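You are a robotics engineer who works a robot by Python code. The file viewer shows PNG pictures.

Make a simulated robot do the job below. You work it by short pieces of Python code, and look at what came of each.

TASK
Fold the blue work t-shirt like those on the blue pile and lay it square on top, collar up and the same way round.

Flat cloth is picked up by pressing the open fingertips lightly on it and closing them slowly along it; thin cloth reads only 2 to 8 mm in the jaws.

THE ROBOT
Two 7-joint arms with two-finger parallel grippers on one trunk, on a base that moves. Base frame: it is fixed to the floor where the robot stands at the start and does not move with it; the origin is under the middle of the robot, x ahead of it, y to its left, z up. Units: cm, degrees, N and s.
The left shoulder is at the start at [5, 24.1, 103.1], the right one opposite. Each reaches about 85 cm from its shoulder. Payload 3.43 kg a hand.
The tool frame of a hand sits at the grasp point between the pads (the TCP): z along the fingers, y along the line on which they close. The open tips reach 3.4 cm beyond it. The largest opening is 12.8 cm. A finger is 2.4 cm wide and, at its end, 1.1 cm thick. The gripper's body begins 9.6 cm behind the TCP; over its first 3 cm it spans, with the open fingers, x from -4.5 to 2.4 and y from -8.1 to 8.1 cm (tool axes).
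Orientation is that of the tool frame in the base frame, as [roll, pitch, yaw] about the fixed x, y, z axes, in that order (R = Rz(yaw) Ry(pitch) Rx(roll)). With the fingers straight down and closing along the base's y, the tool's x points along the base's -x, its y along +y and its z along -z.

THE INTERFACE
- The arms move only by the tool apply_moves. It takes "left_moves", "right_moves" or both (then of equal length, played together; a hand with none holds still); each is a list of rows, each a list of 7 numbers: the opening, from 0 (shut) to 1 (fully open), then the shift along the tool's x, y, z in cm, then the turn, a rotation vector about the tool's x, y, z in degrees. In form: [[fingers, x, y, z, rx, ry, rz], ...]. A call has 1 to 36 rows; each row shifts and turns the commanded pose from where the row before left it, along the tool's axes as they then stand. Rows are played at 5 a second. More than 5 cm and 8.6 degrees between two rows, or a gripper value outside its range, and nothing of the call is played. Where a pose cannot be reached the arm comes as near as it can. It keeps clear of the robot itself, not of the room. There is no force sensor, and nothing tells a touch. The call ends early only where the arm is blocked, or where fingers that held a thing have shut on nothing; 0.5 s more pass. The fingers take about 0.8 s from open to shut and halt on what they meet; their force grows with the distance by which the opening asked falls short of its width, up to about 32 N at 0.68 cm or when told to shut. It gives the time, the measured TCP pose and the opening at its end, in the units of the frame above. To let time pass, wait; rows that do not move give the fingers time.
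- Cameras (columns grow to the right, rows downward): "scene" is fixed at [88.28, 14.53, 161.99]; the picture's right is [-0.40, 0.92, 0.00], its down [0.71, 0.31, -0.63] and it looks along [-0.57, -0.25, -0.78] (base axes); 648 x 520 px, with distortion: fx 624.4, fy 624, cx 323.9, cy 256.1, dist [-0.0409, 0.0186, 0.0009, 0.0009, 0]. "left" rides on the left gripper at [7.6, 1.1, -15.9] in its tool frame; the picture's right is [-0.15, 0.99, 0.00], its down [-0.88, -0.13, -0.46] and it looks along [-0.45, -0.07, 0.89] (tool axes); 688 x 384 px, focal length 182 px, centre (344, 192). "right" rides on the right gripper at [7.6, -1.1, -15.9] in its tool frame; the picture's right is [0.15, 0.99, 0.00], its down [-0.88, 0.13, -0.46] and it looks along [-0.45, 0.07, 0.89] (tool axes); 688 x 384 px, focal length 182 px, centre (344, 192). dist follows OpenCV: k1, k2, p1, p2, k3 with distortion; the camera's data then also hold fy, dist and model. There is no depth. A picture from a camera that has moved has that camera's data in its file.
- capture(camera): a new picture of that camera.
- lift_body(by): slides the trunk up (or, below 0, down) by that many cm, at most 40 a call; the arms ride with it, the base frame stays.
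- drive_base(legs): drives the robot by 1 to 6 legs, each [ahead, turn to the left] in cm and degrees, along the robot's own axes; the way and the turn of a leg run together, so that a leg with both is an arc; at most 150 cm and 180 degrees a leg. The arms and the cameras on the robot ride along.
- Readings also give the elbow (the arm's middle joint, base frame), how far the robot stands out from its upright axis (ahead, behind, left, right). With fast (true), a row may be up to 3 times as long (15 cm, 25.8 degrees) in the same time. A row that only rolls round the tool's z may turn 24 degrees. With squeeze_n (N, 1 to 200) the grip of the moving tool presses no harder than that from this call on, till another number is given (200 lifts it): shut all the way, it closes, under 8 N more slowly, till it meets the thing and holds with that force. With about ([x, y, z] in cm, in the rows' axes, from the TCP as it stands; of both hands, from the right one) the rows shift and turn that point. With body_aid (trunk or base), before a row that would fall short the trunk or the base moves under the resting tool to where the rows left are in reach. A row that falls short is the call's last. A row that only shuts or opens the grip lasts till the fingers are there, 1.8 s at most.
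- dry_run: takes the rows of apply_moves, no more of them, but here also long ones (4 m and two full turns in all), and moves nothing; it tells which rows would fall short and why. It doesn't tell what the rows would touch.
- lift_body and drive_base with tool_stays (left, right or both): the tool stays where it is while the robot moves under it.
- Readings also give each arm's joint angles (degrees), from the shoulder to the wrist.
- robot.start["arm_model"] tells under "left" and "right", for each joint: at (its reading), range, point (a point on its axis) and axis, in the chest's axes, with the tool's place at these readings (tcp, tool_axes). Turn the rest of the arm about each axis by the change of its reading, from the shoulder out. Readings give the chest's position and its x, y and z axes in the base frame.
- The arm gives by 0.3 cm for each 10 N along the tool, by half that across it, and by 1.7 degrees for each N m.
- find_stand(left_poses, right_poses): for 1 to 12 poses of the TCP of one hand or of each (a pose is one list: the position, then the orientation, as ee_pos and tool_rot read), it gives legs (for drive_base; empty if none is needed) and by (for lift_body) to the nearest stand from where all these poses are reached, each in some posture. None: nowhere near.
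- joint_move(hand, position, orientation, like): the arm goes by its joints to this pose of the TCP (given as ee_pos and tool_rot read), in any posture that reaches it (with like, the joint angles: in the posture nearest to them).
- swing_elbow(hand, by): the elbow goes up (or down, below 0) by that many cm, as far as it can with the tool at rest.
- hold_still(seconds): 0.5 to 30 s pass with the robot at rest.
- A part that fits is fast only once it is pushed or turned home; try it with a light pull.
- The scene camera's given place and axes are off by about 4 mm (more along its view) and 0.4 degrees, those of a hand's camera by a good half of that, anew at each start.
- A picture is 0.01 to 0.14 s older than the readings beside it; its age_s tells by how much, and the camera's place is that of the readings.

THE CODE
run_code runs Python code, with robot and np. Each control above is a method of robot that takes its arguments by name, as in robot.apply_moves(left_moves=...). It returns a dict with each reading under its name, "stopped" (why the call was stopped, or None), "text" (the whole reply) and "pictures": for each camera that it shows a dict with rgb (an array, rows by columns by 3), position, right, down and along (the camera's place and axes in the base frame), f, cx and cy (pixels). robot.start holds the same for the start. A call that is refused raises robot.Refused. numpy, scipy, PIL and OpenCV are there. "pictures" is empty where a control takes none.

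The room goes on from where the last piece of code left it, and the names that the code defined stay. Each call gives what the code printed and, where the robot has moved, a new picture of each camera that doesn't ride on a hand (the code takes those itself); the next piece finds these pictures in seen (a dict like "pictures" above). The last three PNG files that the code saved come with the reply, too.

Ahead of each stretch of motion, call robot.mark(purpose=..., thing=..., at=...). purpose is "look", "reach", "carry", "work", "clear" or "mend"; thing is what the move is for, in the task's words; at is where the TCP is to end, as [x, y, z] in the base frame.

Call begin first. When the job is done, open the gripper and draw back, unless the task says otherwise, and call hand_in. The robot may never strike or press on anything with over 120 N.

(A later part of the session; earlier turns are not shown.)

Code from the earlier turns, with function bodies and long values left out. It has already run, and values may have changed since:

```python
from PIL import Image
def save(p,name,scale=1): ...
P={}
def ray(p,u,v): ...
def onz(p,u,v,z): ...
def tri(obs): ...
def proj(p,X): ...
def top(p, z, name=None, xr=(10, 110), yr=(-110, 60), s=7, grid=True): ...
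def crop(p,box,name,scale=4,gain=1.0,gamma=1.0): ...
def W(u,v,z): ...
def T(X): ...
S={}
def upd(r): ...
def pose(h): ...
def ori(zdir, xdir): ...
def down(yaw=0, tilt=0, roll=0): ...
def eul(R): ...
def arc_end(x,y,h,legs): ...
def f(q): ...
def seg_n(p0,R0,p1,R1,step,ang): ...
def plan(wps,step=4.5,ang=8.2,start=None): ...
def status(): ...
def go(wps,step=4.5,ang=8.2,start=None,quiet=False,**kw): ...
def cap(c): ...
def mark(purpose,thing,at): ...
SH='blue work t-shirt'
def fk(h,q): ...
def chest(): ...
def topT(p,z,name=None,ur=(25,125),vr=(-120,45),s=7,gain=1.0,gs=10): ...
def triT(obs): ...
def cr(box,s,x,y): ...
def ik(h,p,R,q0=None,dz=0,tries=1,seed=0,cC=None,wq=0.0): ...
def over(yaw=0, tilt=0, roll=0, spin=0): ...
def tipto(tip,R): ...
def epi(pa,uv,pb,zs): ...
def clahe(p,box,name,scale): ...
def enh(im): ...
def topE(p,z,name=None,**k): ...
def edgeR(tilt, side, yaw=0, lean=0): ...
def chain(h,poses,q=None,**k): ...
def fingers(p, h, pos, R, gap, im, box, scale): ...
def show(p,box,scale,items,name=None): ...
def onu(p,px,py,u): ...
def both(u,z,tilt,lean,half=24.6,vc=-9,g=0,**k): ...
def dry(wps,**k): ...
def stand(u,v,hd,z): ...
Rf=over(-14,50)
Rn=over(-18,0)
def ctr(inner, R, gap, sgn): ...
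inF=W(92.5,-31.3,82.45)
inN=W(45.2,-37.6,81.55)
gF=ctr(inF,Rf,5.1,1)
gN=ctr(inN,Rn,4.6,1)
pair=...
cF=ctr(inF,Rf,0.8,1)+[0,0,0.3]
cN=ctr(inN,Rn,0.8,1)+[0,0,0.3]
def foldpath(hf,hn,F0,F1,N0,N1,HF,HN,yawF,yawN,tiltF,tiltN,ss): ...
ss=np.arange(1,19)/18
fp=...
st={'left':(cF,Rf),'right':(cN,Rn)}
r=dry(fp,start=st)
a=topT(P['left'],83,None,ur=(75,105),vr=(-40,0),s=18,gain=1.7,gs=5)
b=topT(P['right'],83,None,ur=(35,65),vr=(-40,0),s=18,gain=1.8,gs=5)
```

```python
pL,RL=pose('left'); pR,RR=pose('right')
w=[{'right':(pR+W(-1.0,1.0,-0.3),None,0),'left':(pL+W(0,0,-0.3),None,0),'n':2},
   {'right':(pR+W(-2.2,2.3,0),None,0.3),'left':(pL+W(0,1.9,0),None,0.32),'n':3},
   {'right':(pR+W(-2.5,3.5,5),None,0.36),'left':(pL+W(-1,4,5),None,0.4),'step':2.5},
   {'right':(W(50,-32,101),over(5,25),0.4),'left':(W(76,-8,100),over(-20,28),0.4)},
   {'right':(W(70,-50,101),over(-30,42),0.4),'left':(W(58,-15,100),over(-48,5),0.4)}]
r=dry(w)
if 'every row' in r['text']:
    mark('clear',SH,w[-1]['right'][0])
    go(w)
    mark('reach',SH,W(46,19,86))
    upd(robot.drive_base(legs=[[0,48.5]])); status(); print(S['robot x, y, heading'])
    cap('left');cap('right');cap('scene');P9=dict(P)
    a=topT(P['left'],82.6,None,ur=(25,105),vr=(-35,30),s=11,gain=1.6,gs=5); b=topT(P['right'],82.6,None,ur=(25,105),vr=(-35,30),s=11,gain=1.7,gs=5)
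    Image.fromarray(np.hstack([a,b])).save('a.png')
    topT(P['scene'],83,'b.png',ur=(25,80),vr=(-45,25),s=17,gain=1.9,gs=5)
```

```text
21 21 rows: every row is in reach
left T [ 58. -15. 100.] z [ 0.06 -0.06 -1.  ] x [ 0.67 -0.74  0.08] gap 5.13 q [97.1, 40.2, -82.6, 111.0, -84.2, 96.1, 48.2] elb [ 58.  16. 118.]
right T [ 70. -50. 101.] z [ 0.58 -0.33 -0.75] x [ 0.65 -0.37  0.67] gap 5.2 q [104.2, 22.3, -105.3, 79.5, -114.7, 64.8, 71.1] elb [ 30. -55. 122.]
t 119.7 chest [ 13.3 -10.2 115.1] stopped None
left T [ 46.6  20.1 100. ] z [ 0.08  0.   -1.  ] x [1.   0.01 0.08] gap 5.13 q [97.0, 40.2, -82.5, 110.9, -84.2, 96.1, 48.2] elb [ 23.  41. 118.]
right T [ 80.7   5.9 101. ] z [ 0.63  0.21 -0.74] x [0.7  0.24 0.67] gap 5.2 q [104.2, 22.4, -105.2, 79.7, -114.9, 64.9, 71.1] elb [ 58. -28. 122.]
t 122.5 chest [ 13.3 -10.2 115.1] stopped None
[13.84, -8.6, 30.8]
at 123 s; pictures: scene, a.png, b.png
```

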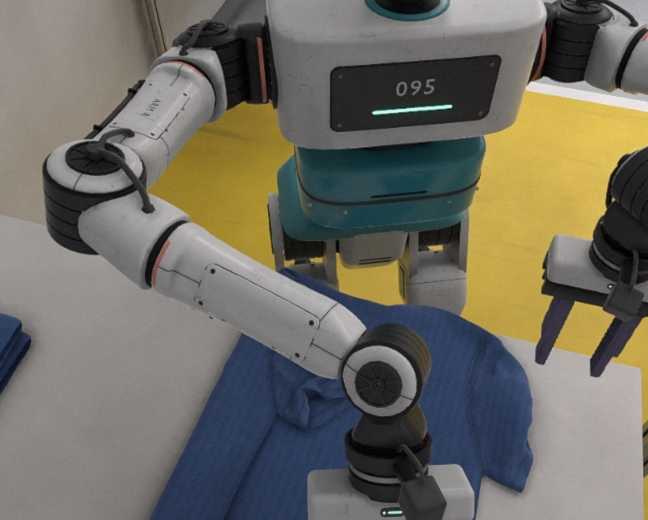

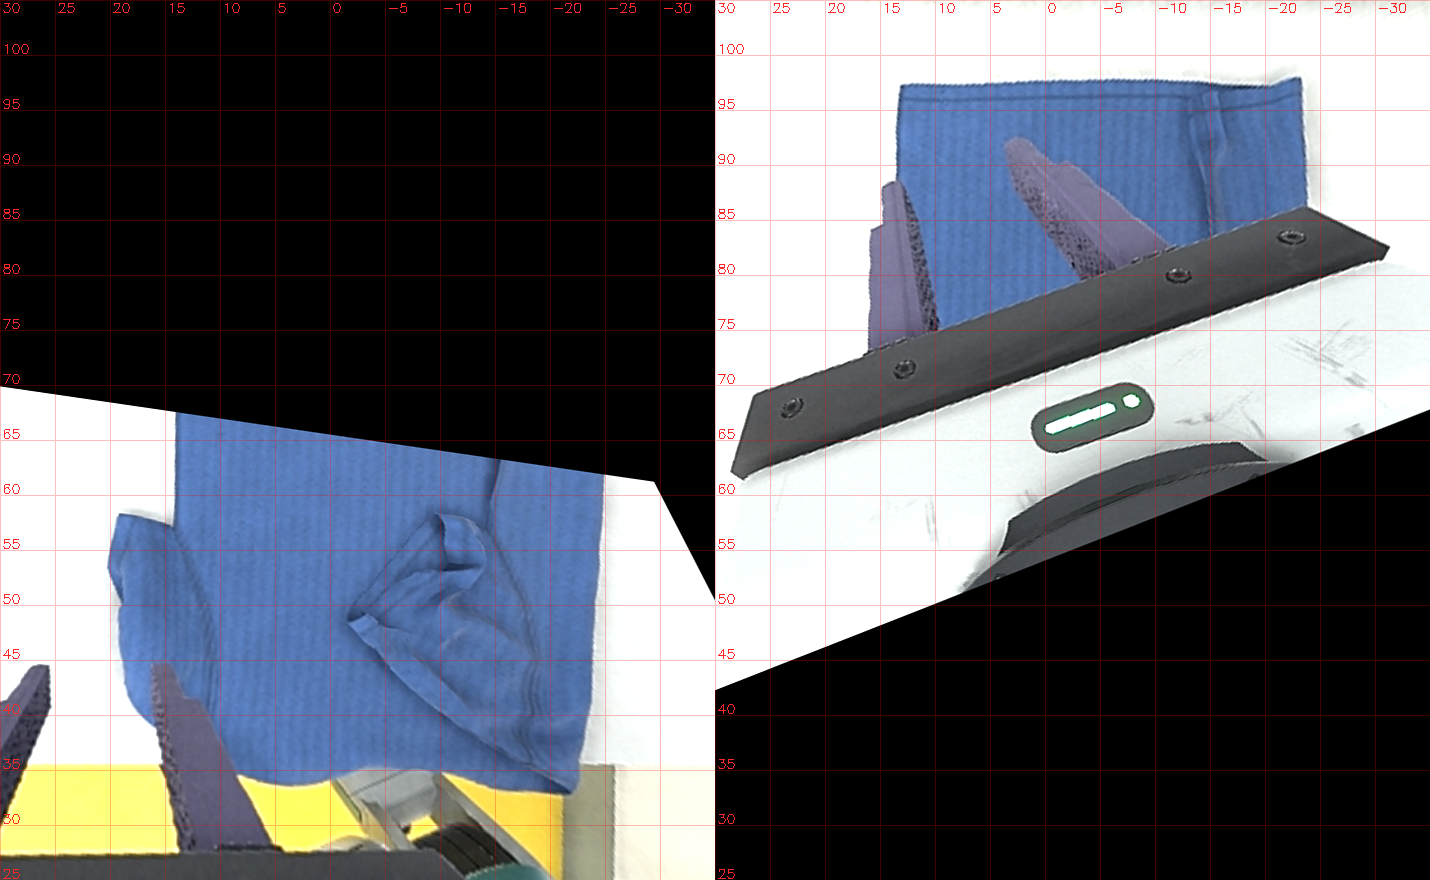

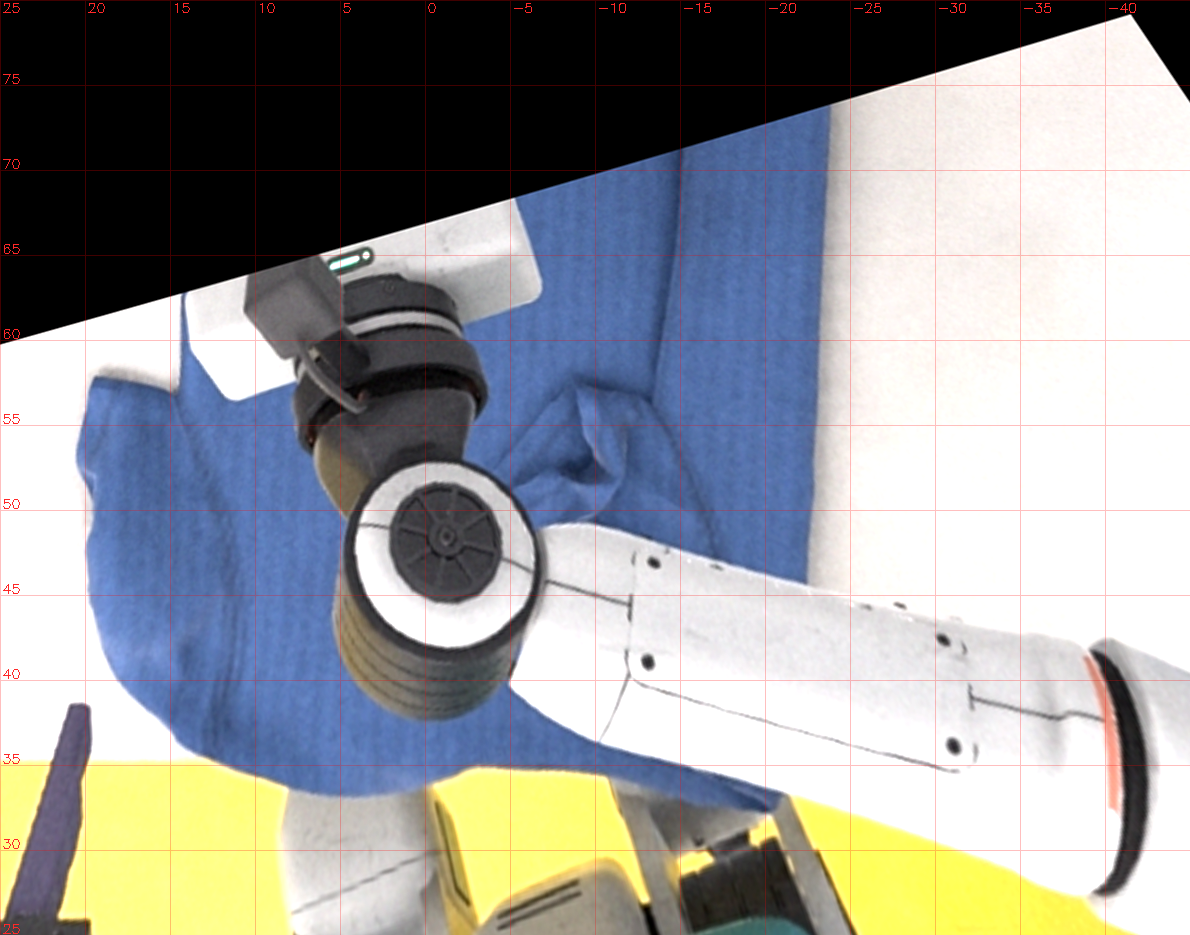

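```python
Rf=over(12,50); Rn=over(4,0)
inF=W(92.5,10.3,82.8); inN=W(45.5,16.4,82.05)
gF=ctr(inF,Rf,5.1,-1); gN=ctr(inN,Rn,6.4,-1)
w=[{'right':(gF+W(-1.5,0,4),Rf,0.4),'left':(gN+[0,0,5],Rn,0.5)},{'right':(gF+[0,0,1.2],Rf,0.4),'left':(gN+[0,0,1.2],Rn,0.5),'step':2},{'right':(gF,Rf,0.4),'left':(gN,Rn,0.5),'step':0.6}]
r=dry(w)
if 'every row' in r['text']:
    mark('reach',SH,gN)
    go(w)
    print('dev',T(pose('right')[0]-gF).round(2),T(pose('left')[0]-gN).round(2))
    cap('left');cap('right'); pair(box=(230,40,460,240),sc=3.7)
```

```text
8 8 rows: every row is in reach
left T [45.3 19.6 85.8] z [ 0.01 -0.   -1.  ] x [1.   0.07 0.01] gap 6.32 q [82.4, 39.5, -91.6, 110.8, -97.9, 85.7, 52.1] elb [ 24.  41. 112.]
right T [89.4 12.3 85.3] z [ 0.75  0.16 -0.64] x [0.62 0.13 0.77] gap 5.2 q [78.8, -6.8, -108.7, 22.1, -126.5, 41.9, 68.6] elb [ 53. -13. 108.]
t 124.5 chest [ 13.2 -10.3 115.1] stopped None
dev [0.02 0.01 0.31] [ 0.02 -0.02  0.38]
at 125 s; pictures: scene, a.png
```

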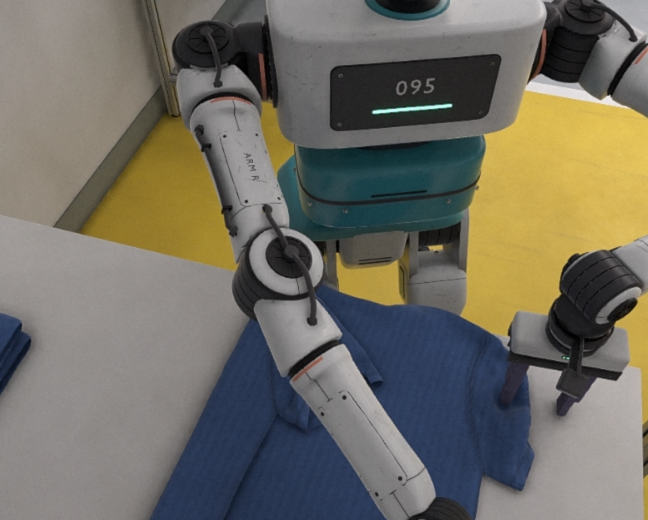

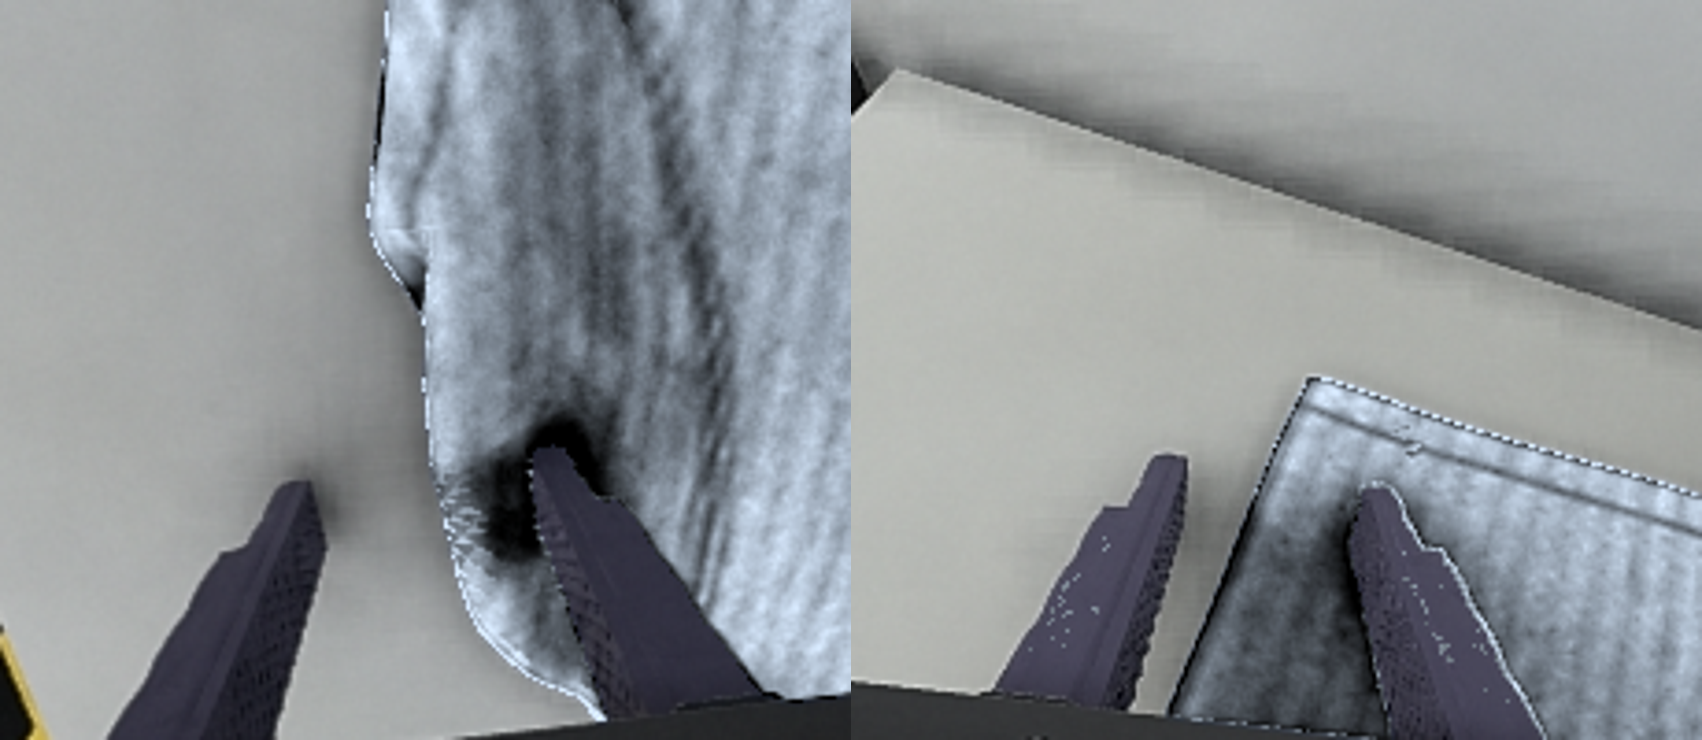

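```python
cF=ctr(inF,Rf,0.6,-1); cN=ctr(inN,Rn,0.8,-1)
go([{'right':(cF,Rf,0),'left':(cN,Rn,0),'n':8},{'left':(None,None,0),'right':(None,None,0),'n':1}],start={'right':(gF,Rf),'left':(gN,Rn)})
cap('left');cap('right'); pair('c.png')
fp=foldpath('right','left',(92.4,10.6,82.8),(92.1,-2.2,84.0),(45.5,16.8,82.05),(44.6,-6.5,84.8),5.8,9.5,(12,-6),(4,-12),(50,46),(0,10),np.arange(1,15)/14)
st={'right':(cF,Rf),'left':(cN,Rn)}
r=dry(fp,start=st)
if 'every row' in r['text'] and min(S['left_finger_gap'],S['right_finger_gap'])>0.15:
    mark('work',SH,fp[-1]['left'][0])
    go(fp,start=st)
    cap('left');cap('right');cap('scene')
    topT(P['scene'],83,'a.png',ur=(25,80),vr=(-45,25),s=17,gain=1.9,gs=5)
    a=topT(P['right'],83,None,ur=(75,105),vr=(-30,15),s=18,gain=1.7,gs=5); b=topT(P['left'],83,None,ur=(30,65),vr=(-30,15),s=18,gain=1.8,gs=5)
    Image.fromarray(np.vstack([a,b])).save('b.png')
```

```text
left T [45.5 16.8 85.8] z [ 0.    0.01 -1.  ] x [1.   0.07 0.  ] gap 0.71 q [83.1, 35.1, -92.6, 110.8, -98.0, 86.0, 56.7] elb [ 26.  39. 112.]
right T [89.9 10.1 85.3] z [ 0.75  0.16 -0.64] x [0.62 0.14 0.77] gap 0.37 q [80.7, -0.1, -109.9, 32.6, -129.1, 43.3, 73.6] elb [ 55. -16. 109.]
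t 127.1 chest [ 13.2 -10.3 115.1] stopped None
14 14 rows: every row is in reach
left T [44.1 -6.4 88.2] z [ 0.17 -0.04 -0.99] x [ 0.96 -0.2   0.17] gap 0.31 q [86.6, -0.4, -95.0, 111.6, -104.7, 84.5, 77.6] elb [ 37.  24. 113.]
right T [89.7 -1.9 86.4] z [ 0.72 -0.08 -0.69] x [ 0.69 -0.07  0.72] gap 0.37 q [86.7, 15.6, -111.8, 55.3, -129.4, 60.5, 90.5] elb [ 58. -24. 113.]
t 131.2 chest [ 13.3 -10.2 115.4] stopped None
at 132 s; pictures: scene, c.png, a.png, b.png
```

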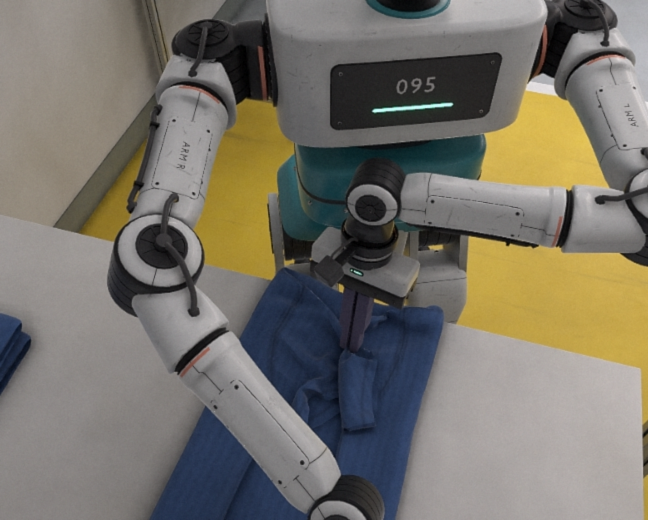

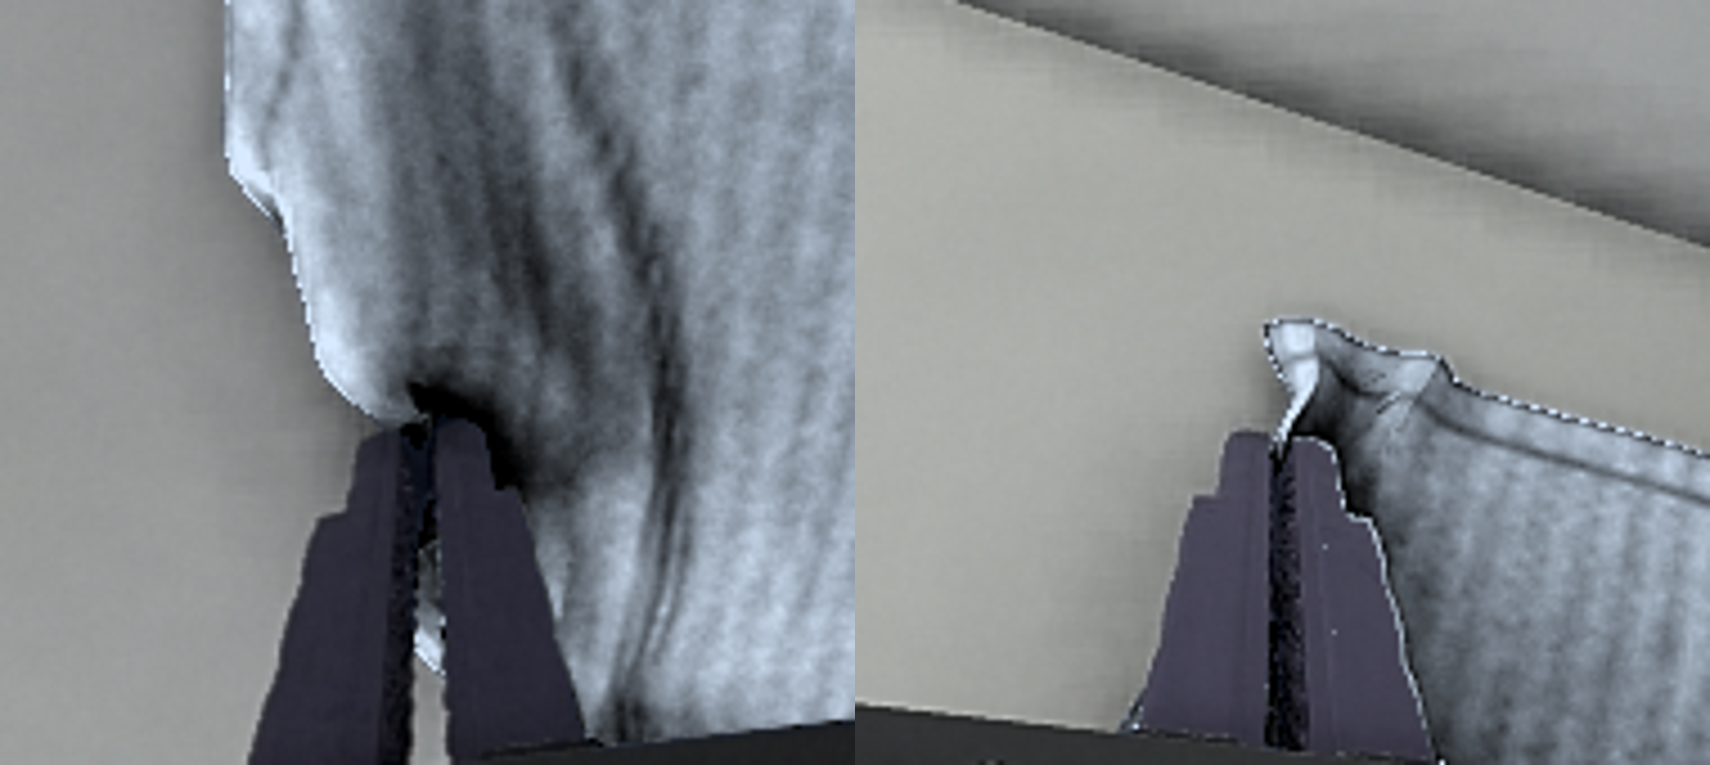

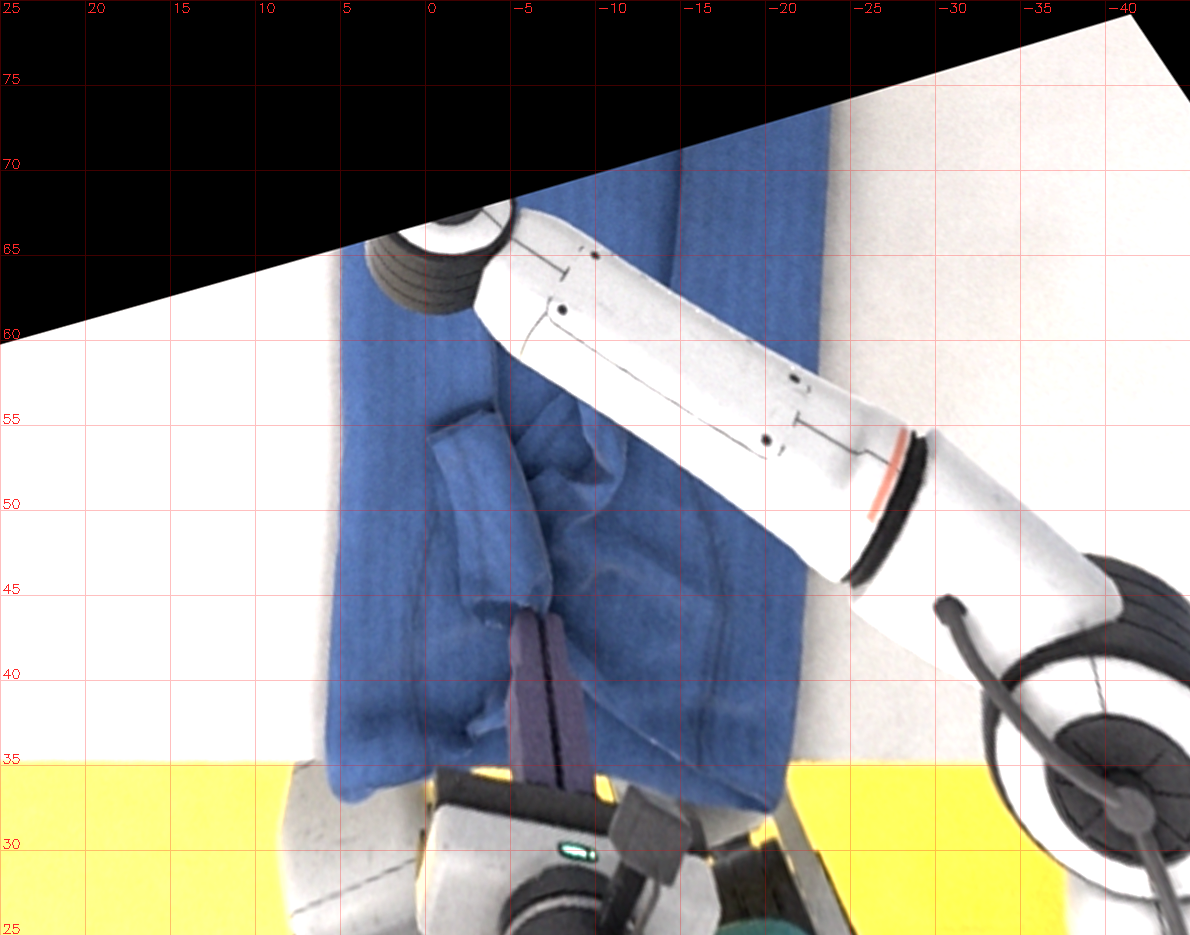

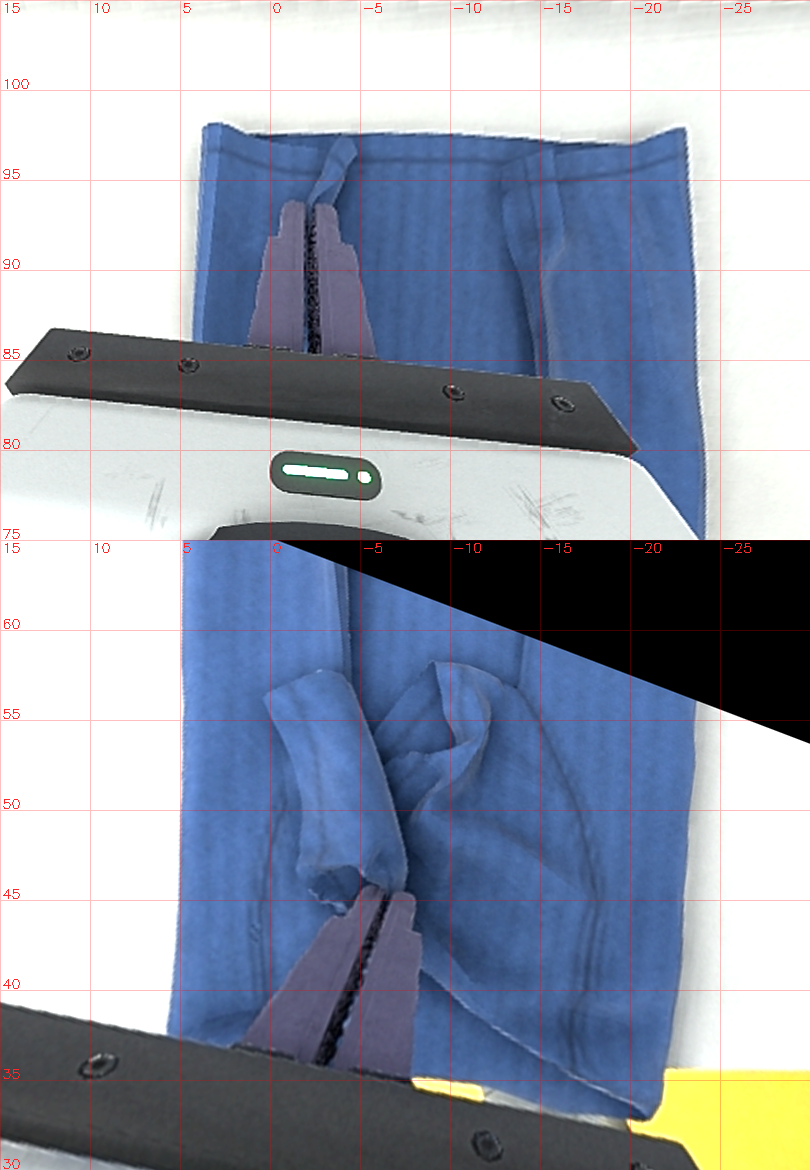

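```python
pL,RL=pose('left'); pR,RR=pose('right')
w=[{'left':(pL+W(0,-1.3,0),None,0),'right':(pR+W(0,-1.0,-0.2),None,0),'n':2},
   {'left':(pL+W(-0.3,-3.4,0.2),None,0.36),'right':(pR+W(0,-2.9,0),None,0.32),'n':3},
   {'left':(pL+W(-0.3,-4.5,6),None,0.4),'right':(pR+W(-1,-4.5,5),None,0.4),'step':2.5},
   {'left':(W(62,-4,104),over(0,18),0.4),'right':(W(80,-14,100),over(10,35),0.4)}]
r=dry(w)
if 'every row' in r['text']:
    mark('clear',SH,w[-1]['left'][0])
    go(w[:3])
    cap('left');cap('right');cap('scene')
    topT(P['scene'],83,'a.png',ur=(25,80),vr=(-45,25),s=17,gain=1.9,gs=5)
    clahe(P['left'],(190,0,500,240),'b.png',4.5)
```

```text
13 13 rows: every row is in reach
left T [ 43.8 -11.   94.1] z [ 0.17 -0.03 -0.99] x [ 0.96 -0.2   0.17] gap 5.2 q [91.4, -8.9, -87.2, 106.2, -97.6, 90.4, 79.3] elb [ 39.  20. 116.]
right T [88.7 -6.4 91.3] z [ 0.72 -0.07 -0.69] x [ 0.69 -0.07  0.72] gap 5.07 q [93.5, 27.1, -111.0, 72.1, -129.8, 65.6, 91.1] elb [ 59. -30. 116.]
t 134.0 chest [ 13.3 -10.2 115.4] stopped None
at 134 s; pictures: scene, a.png, b.png
```

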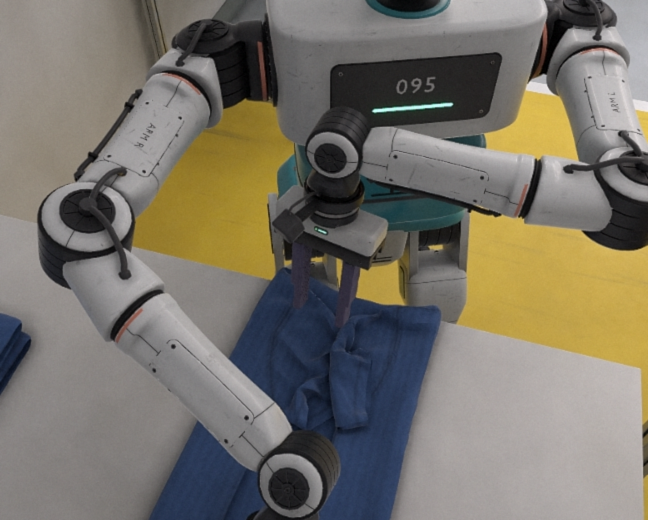

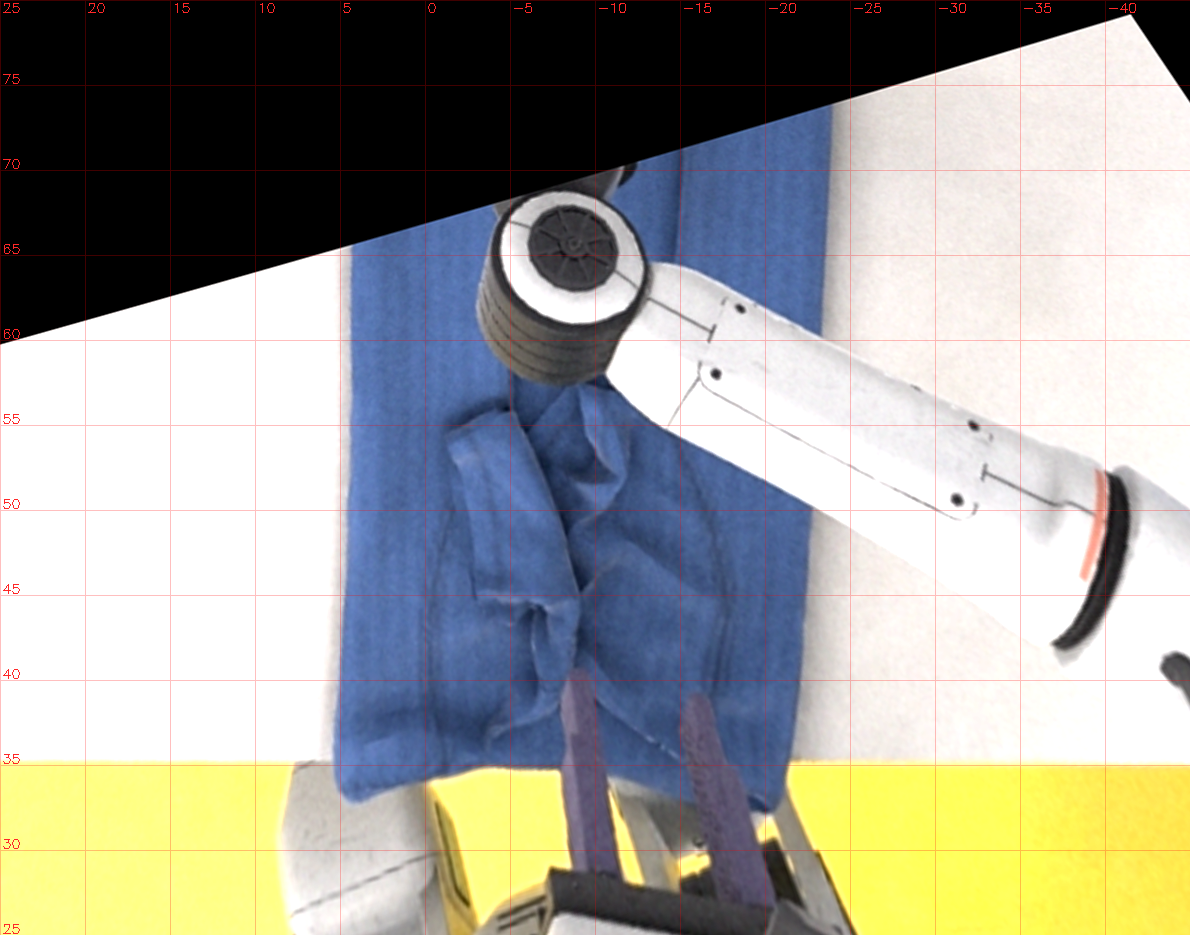

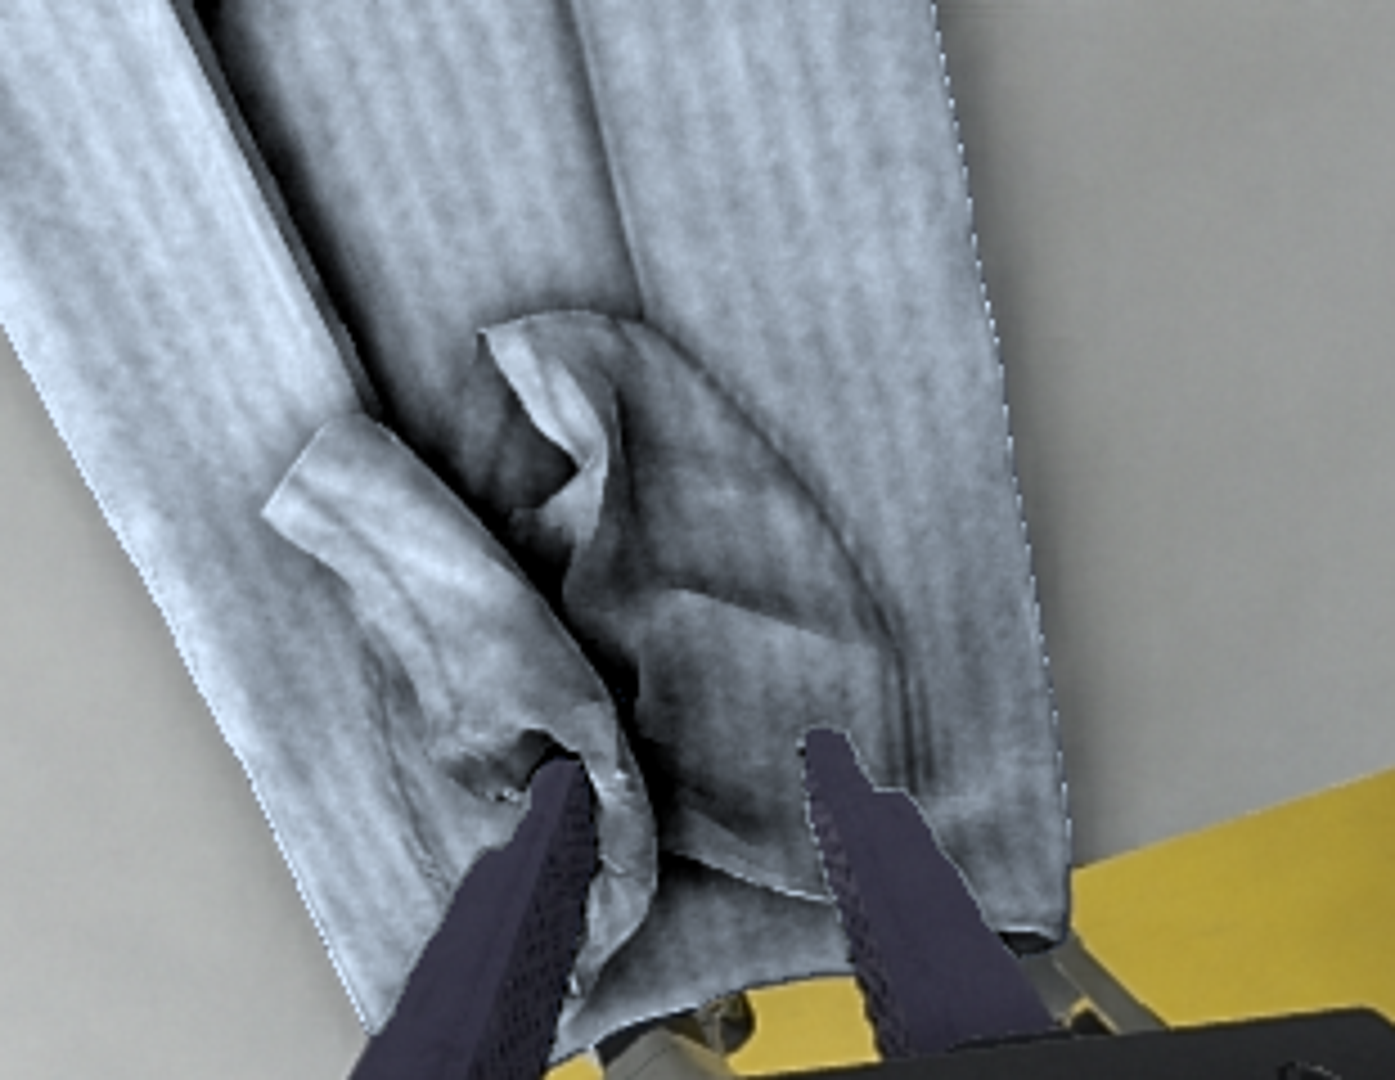

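```python
P10=dict(P); l10,s10=P10['left'],P10['scene']
clahe(s10,(255,280,425,450),'a.png',7)
Lc=(190,0)
def spx(u,v,z=83): return proj(s10,W(u,v,z))
print('underarm corner',triT([(l10,*cr(Lc,4.5,263,513)),(s10,*spx(54.3,-1.3))]))
print('roll end',triT([(l10,*cr(Lc,4.5,340,416)),(s10,*spx(55.8,-4.3))]))
print('R underarm',triT([(l10,*cr(Lc,4.5,481,332)),(s10,*spx(57.4,-9.0))]))
print('R armpit',triT([(l10,*cr(Lc,4.5,645,318)),(P9['scene'],*spx(56.5,-13.3))]))
a=topE(l10,85,None,ur=(33,63),vr=(-20,10),s=25,gs=5); b=topE(s10,85,None,ur=(33,63),vr=(-20,10),s=25,gs=5)
a=topT(l10,85,None,ur=(33,63),vr=(-20,10),s=25,gs=5,gain=2); b=topT(s10,85,None,ur=(33,63),vr=(-20,10),s=25,gs=5,gain=2.4)
Image.fromarray(np.hstack([a,b])).save('b.png')
```

```text
underarm corner (array([55.4, -1.3, 85.3]), [0.16, 0.16])
roll end (array([56.9, -4.4, 85.1]), [0.36, 0.36])
R underarm (array([57.8, -9.1, 83.9]), [0.21, 0.21])
R armpit (array([ 56.7, -13.6,  83.2]), [0.32, 0.32])
at 134 s; pictures: a.png, b.png
```

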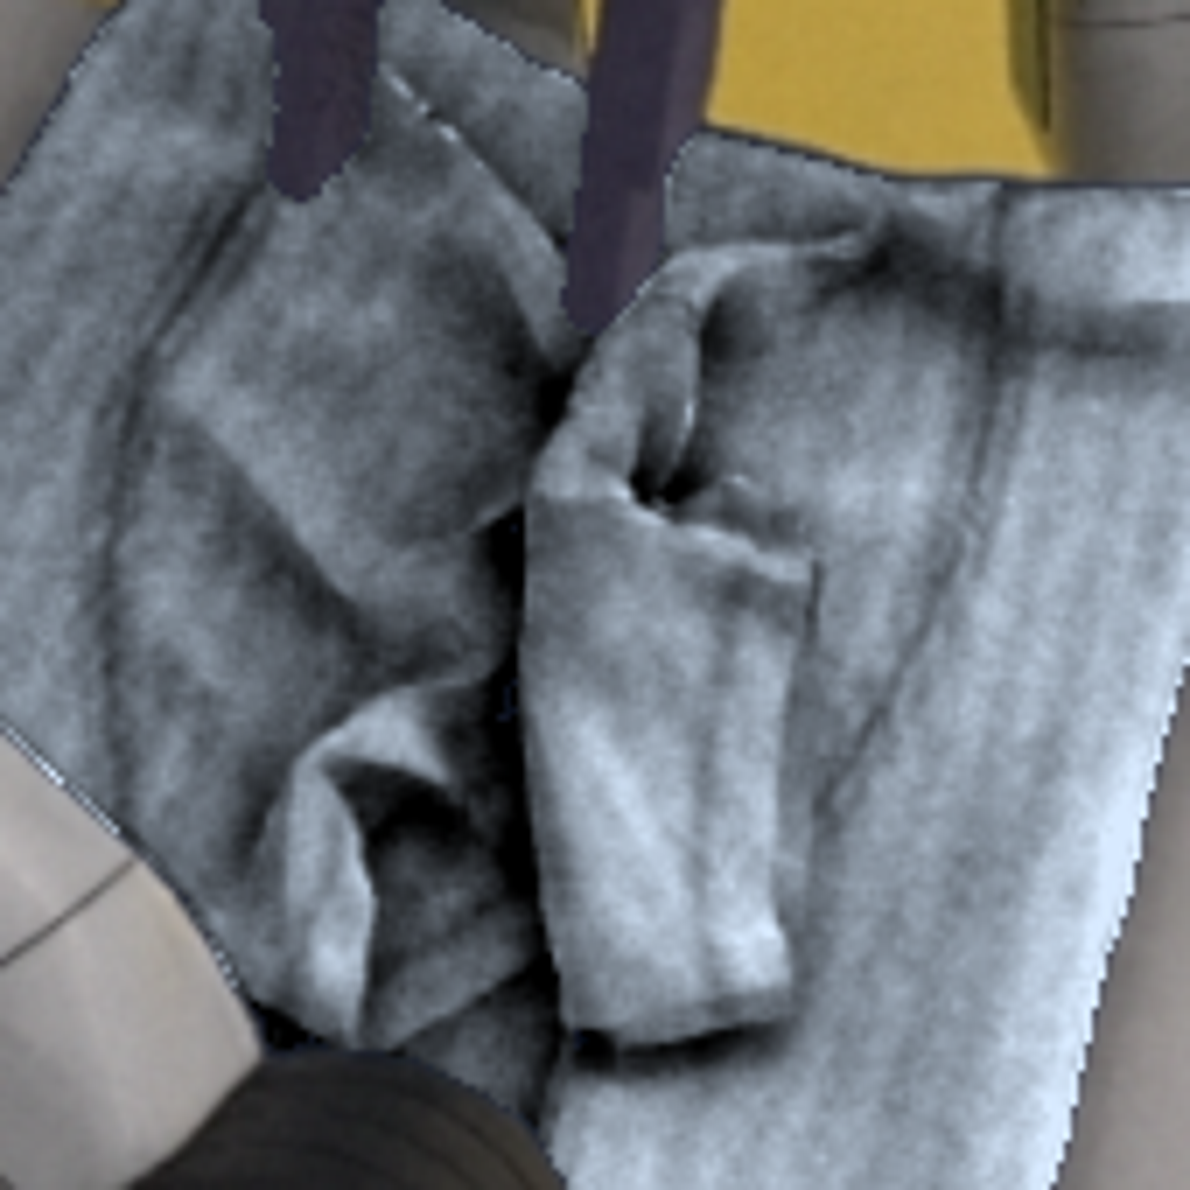

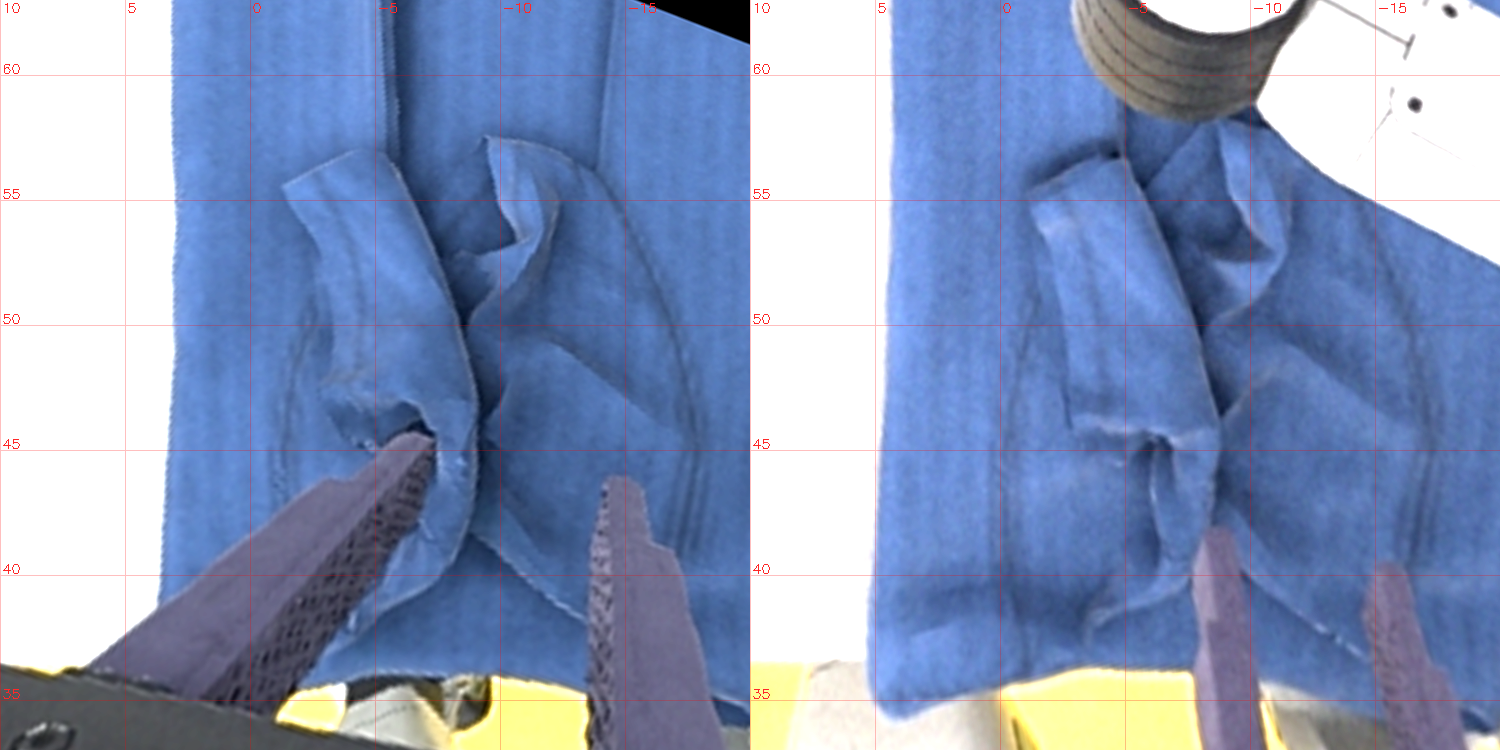

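```python
Rs=over(-74,18)
def sw(u,v,z,**k): return dict(left=(tipto(W(u,v,z),Rs),Rs,0.36),**k)
w=[sw(49.8,1.3,89),sw(49.8,0.6,84.3,step=2.5),sw(50.6,-3,84.1,step=1.8),sw(52,-8,84.8,step=1.8),sw(53.8,-14,85.4,step=2),sw(55,-16,90,step=2.5)]
r=dry(w)
if 'every row' in r['text']:
    mark('work',SH,w[-2]['left'][0])
    go(w)
    cap('left');cap('scene')
    topT(P['scene'],83,'a.png',ur=(25,80),vr=(-45,25),s=17,gain=1.9,gs=5)
    clahe(P['left'],(150,0,540,240),'b.png',3.5)
```

```text
23 23 rows: every row is in reach
left T [ 54.7 -15.   93.3] z [ 0.09 -0.3  -0.95] x [ 0.26 -0.91  0.31] gap 4.62 q [85.3, -11.2, -84.4, 79.2, -93.4, 77.5, -7.8] elb [ 39.  19. 113.]
right T [88.7 -6.4 91.3] z [ 0.72 -0.07 -0.69] x [ 0.69 -0.07  0.72] gap 5.07 q [93.5, 27.1, -111.0, 72.1, -129.8, 65.6, 91.2] elb [ 59. -30. 116.]
t 139.1 chest [ 13.3 -10.2 115.4] stopped None
at 139 s; pictures: scene, a.png, b.png
```

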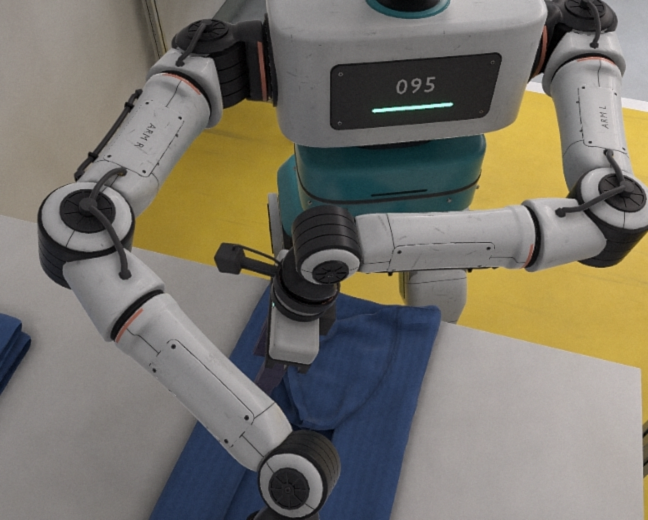

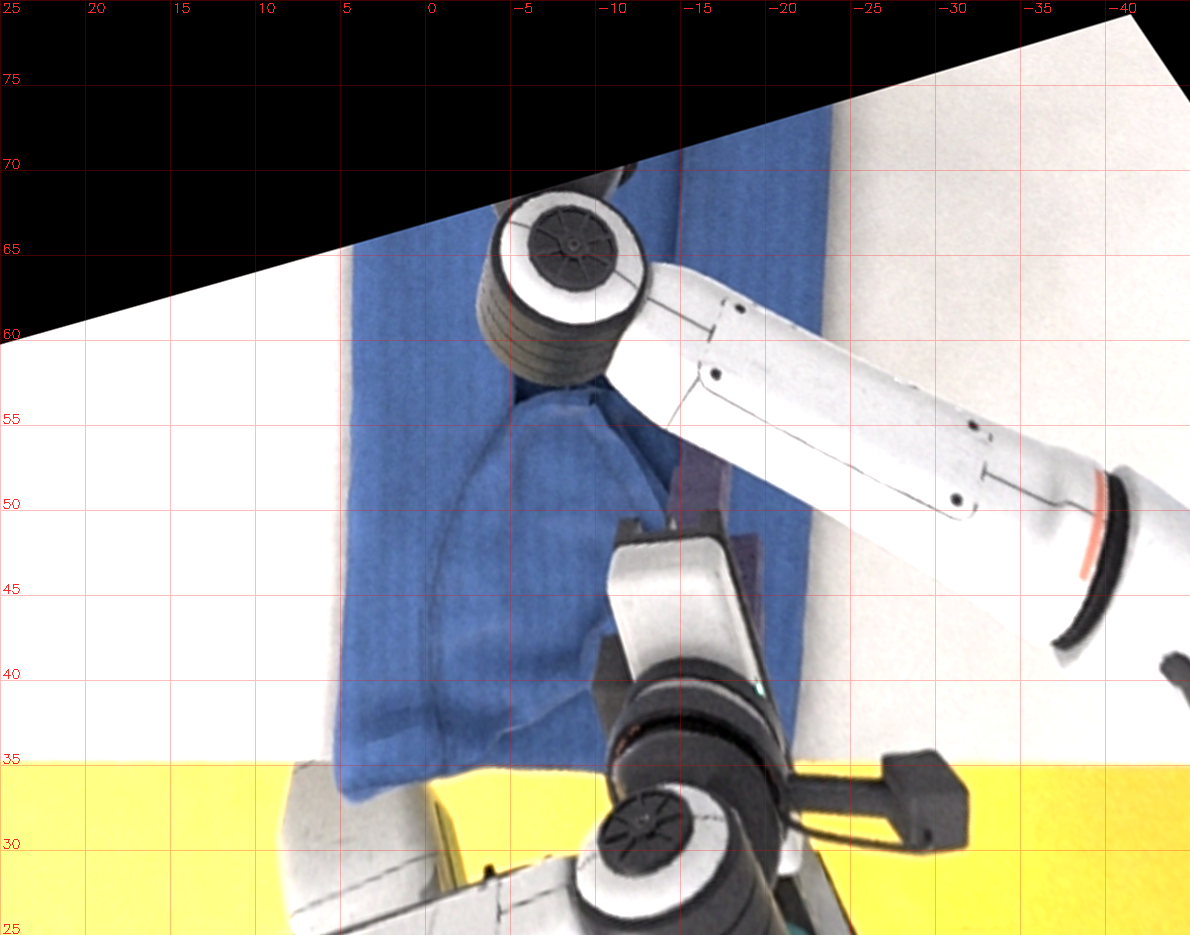

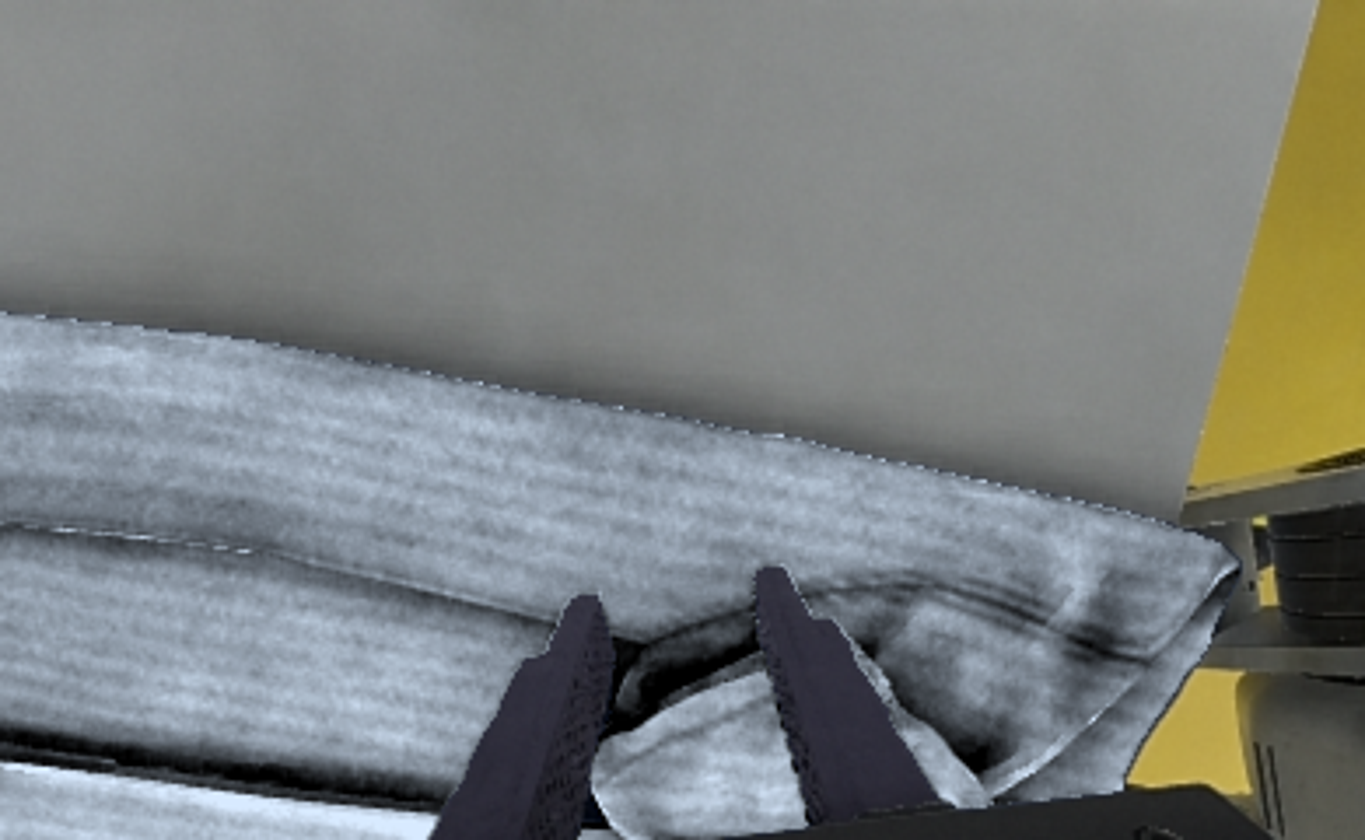

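```python
c,C=chest(); hd=np.degrees(np.arctan2(C[1,0],C[0,0]))-7.46; print(hd)
mark('reach',SH,W(93,-21,86))
r=upd(robot.drive_base(legs=[[0,float(-hd-1.5)]],tool_stays='both')); status()
RL=over(-8,52); RR=over(6,52)
w=[{'left':(W(68,-1,100),over(-35,32),0.4),'right':(W(85,-20,97),over(4,46),0.4)},
   {'left':(tipto(W(91,2,91),RL),RL,0.4),'right':(tipto(W(91,-22,91),RR),RR,0.4)}]
r=dry(w)
if 'every row' in r['text']:
    go(w)
    cap('left');cap('right');cap('scene');P11=dict(P)
    a=topT(P['left'],83,None,ur=(80,102),vr=(-30,10),s=30,gain=1.6,gs=5); b=topT(P['right'],83,None,ur=(80,102),vr=(-30,10),s=30,gain=1.7,gs=5)
    Image.fromarray(np.vstack([a,b])).save('a.png')
    topT(P['scene'],83,'b.png',ur=(25,80),vr=(-45,25),s=17,gain=1.9,gs=5)
```

```text
23.67079914775442
left T [ 54.8 -14.9  93.3] z [ 0.09 -0.3  -0.95] x [ 0.26 -0.91  0.31] gap 4.62 q [85.6, 2.5, -84.1, 91.0, -95.0, 77.7, 1.6] elb [ 43.  21. 113.]
right T [88.7 -6.2 91.4] z [ 0.71 -0.08 -0.7 ] x [ 0.69 -0.07  0.72] gap 5.07 q [90.5, 6.6, -108.6, 52.0, -124.8, 60.7, 80.8] elb [ 54. -28. 115.]
t 141.7 chest [ 13.3 -10.2 115.1] stopped None
11 11 rows: every row is in reach
left T [88.4  2.4 93.1] z [ 0.78 -0.12 -0.61] x [ 0.61 -0.09  0.79] gap 5.2 q [78.8, -1.0, -81.4, 42.4, -131.0, 40.8, 35.1] elb [ 43.  19. 109.]
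right T [ 88.3 -22.3  93.1] z [ 0.78  0.08 -0.61] x [0.61 0.06 0.79] gap 5.07 q [95.0, 41.9, -111.5, 84.8, -138.4, 46.3, 77.8] elb [ 51. -46. 116.]
t 144.5 chest [ 13.3 -10.2 115.1] stopped None
at 145 s; pictures: scene, a.png, b.png
```

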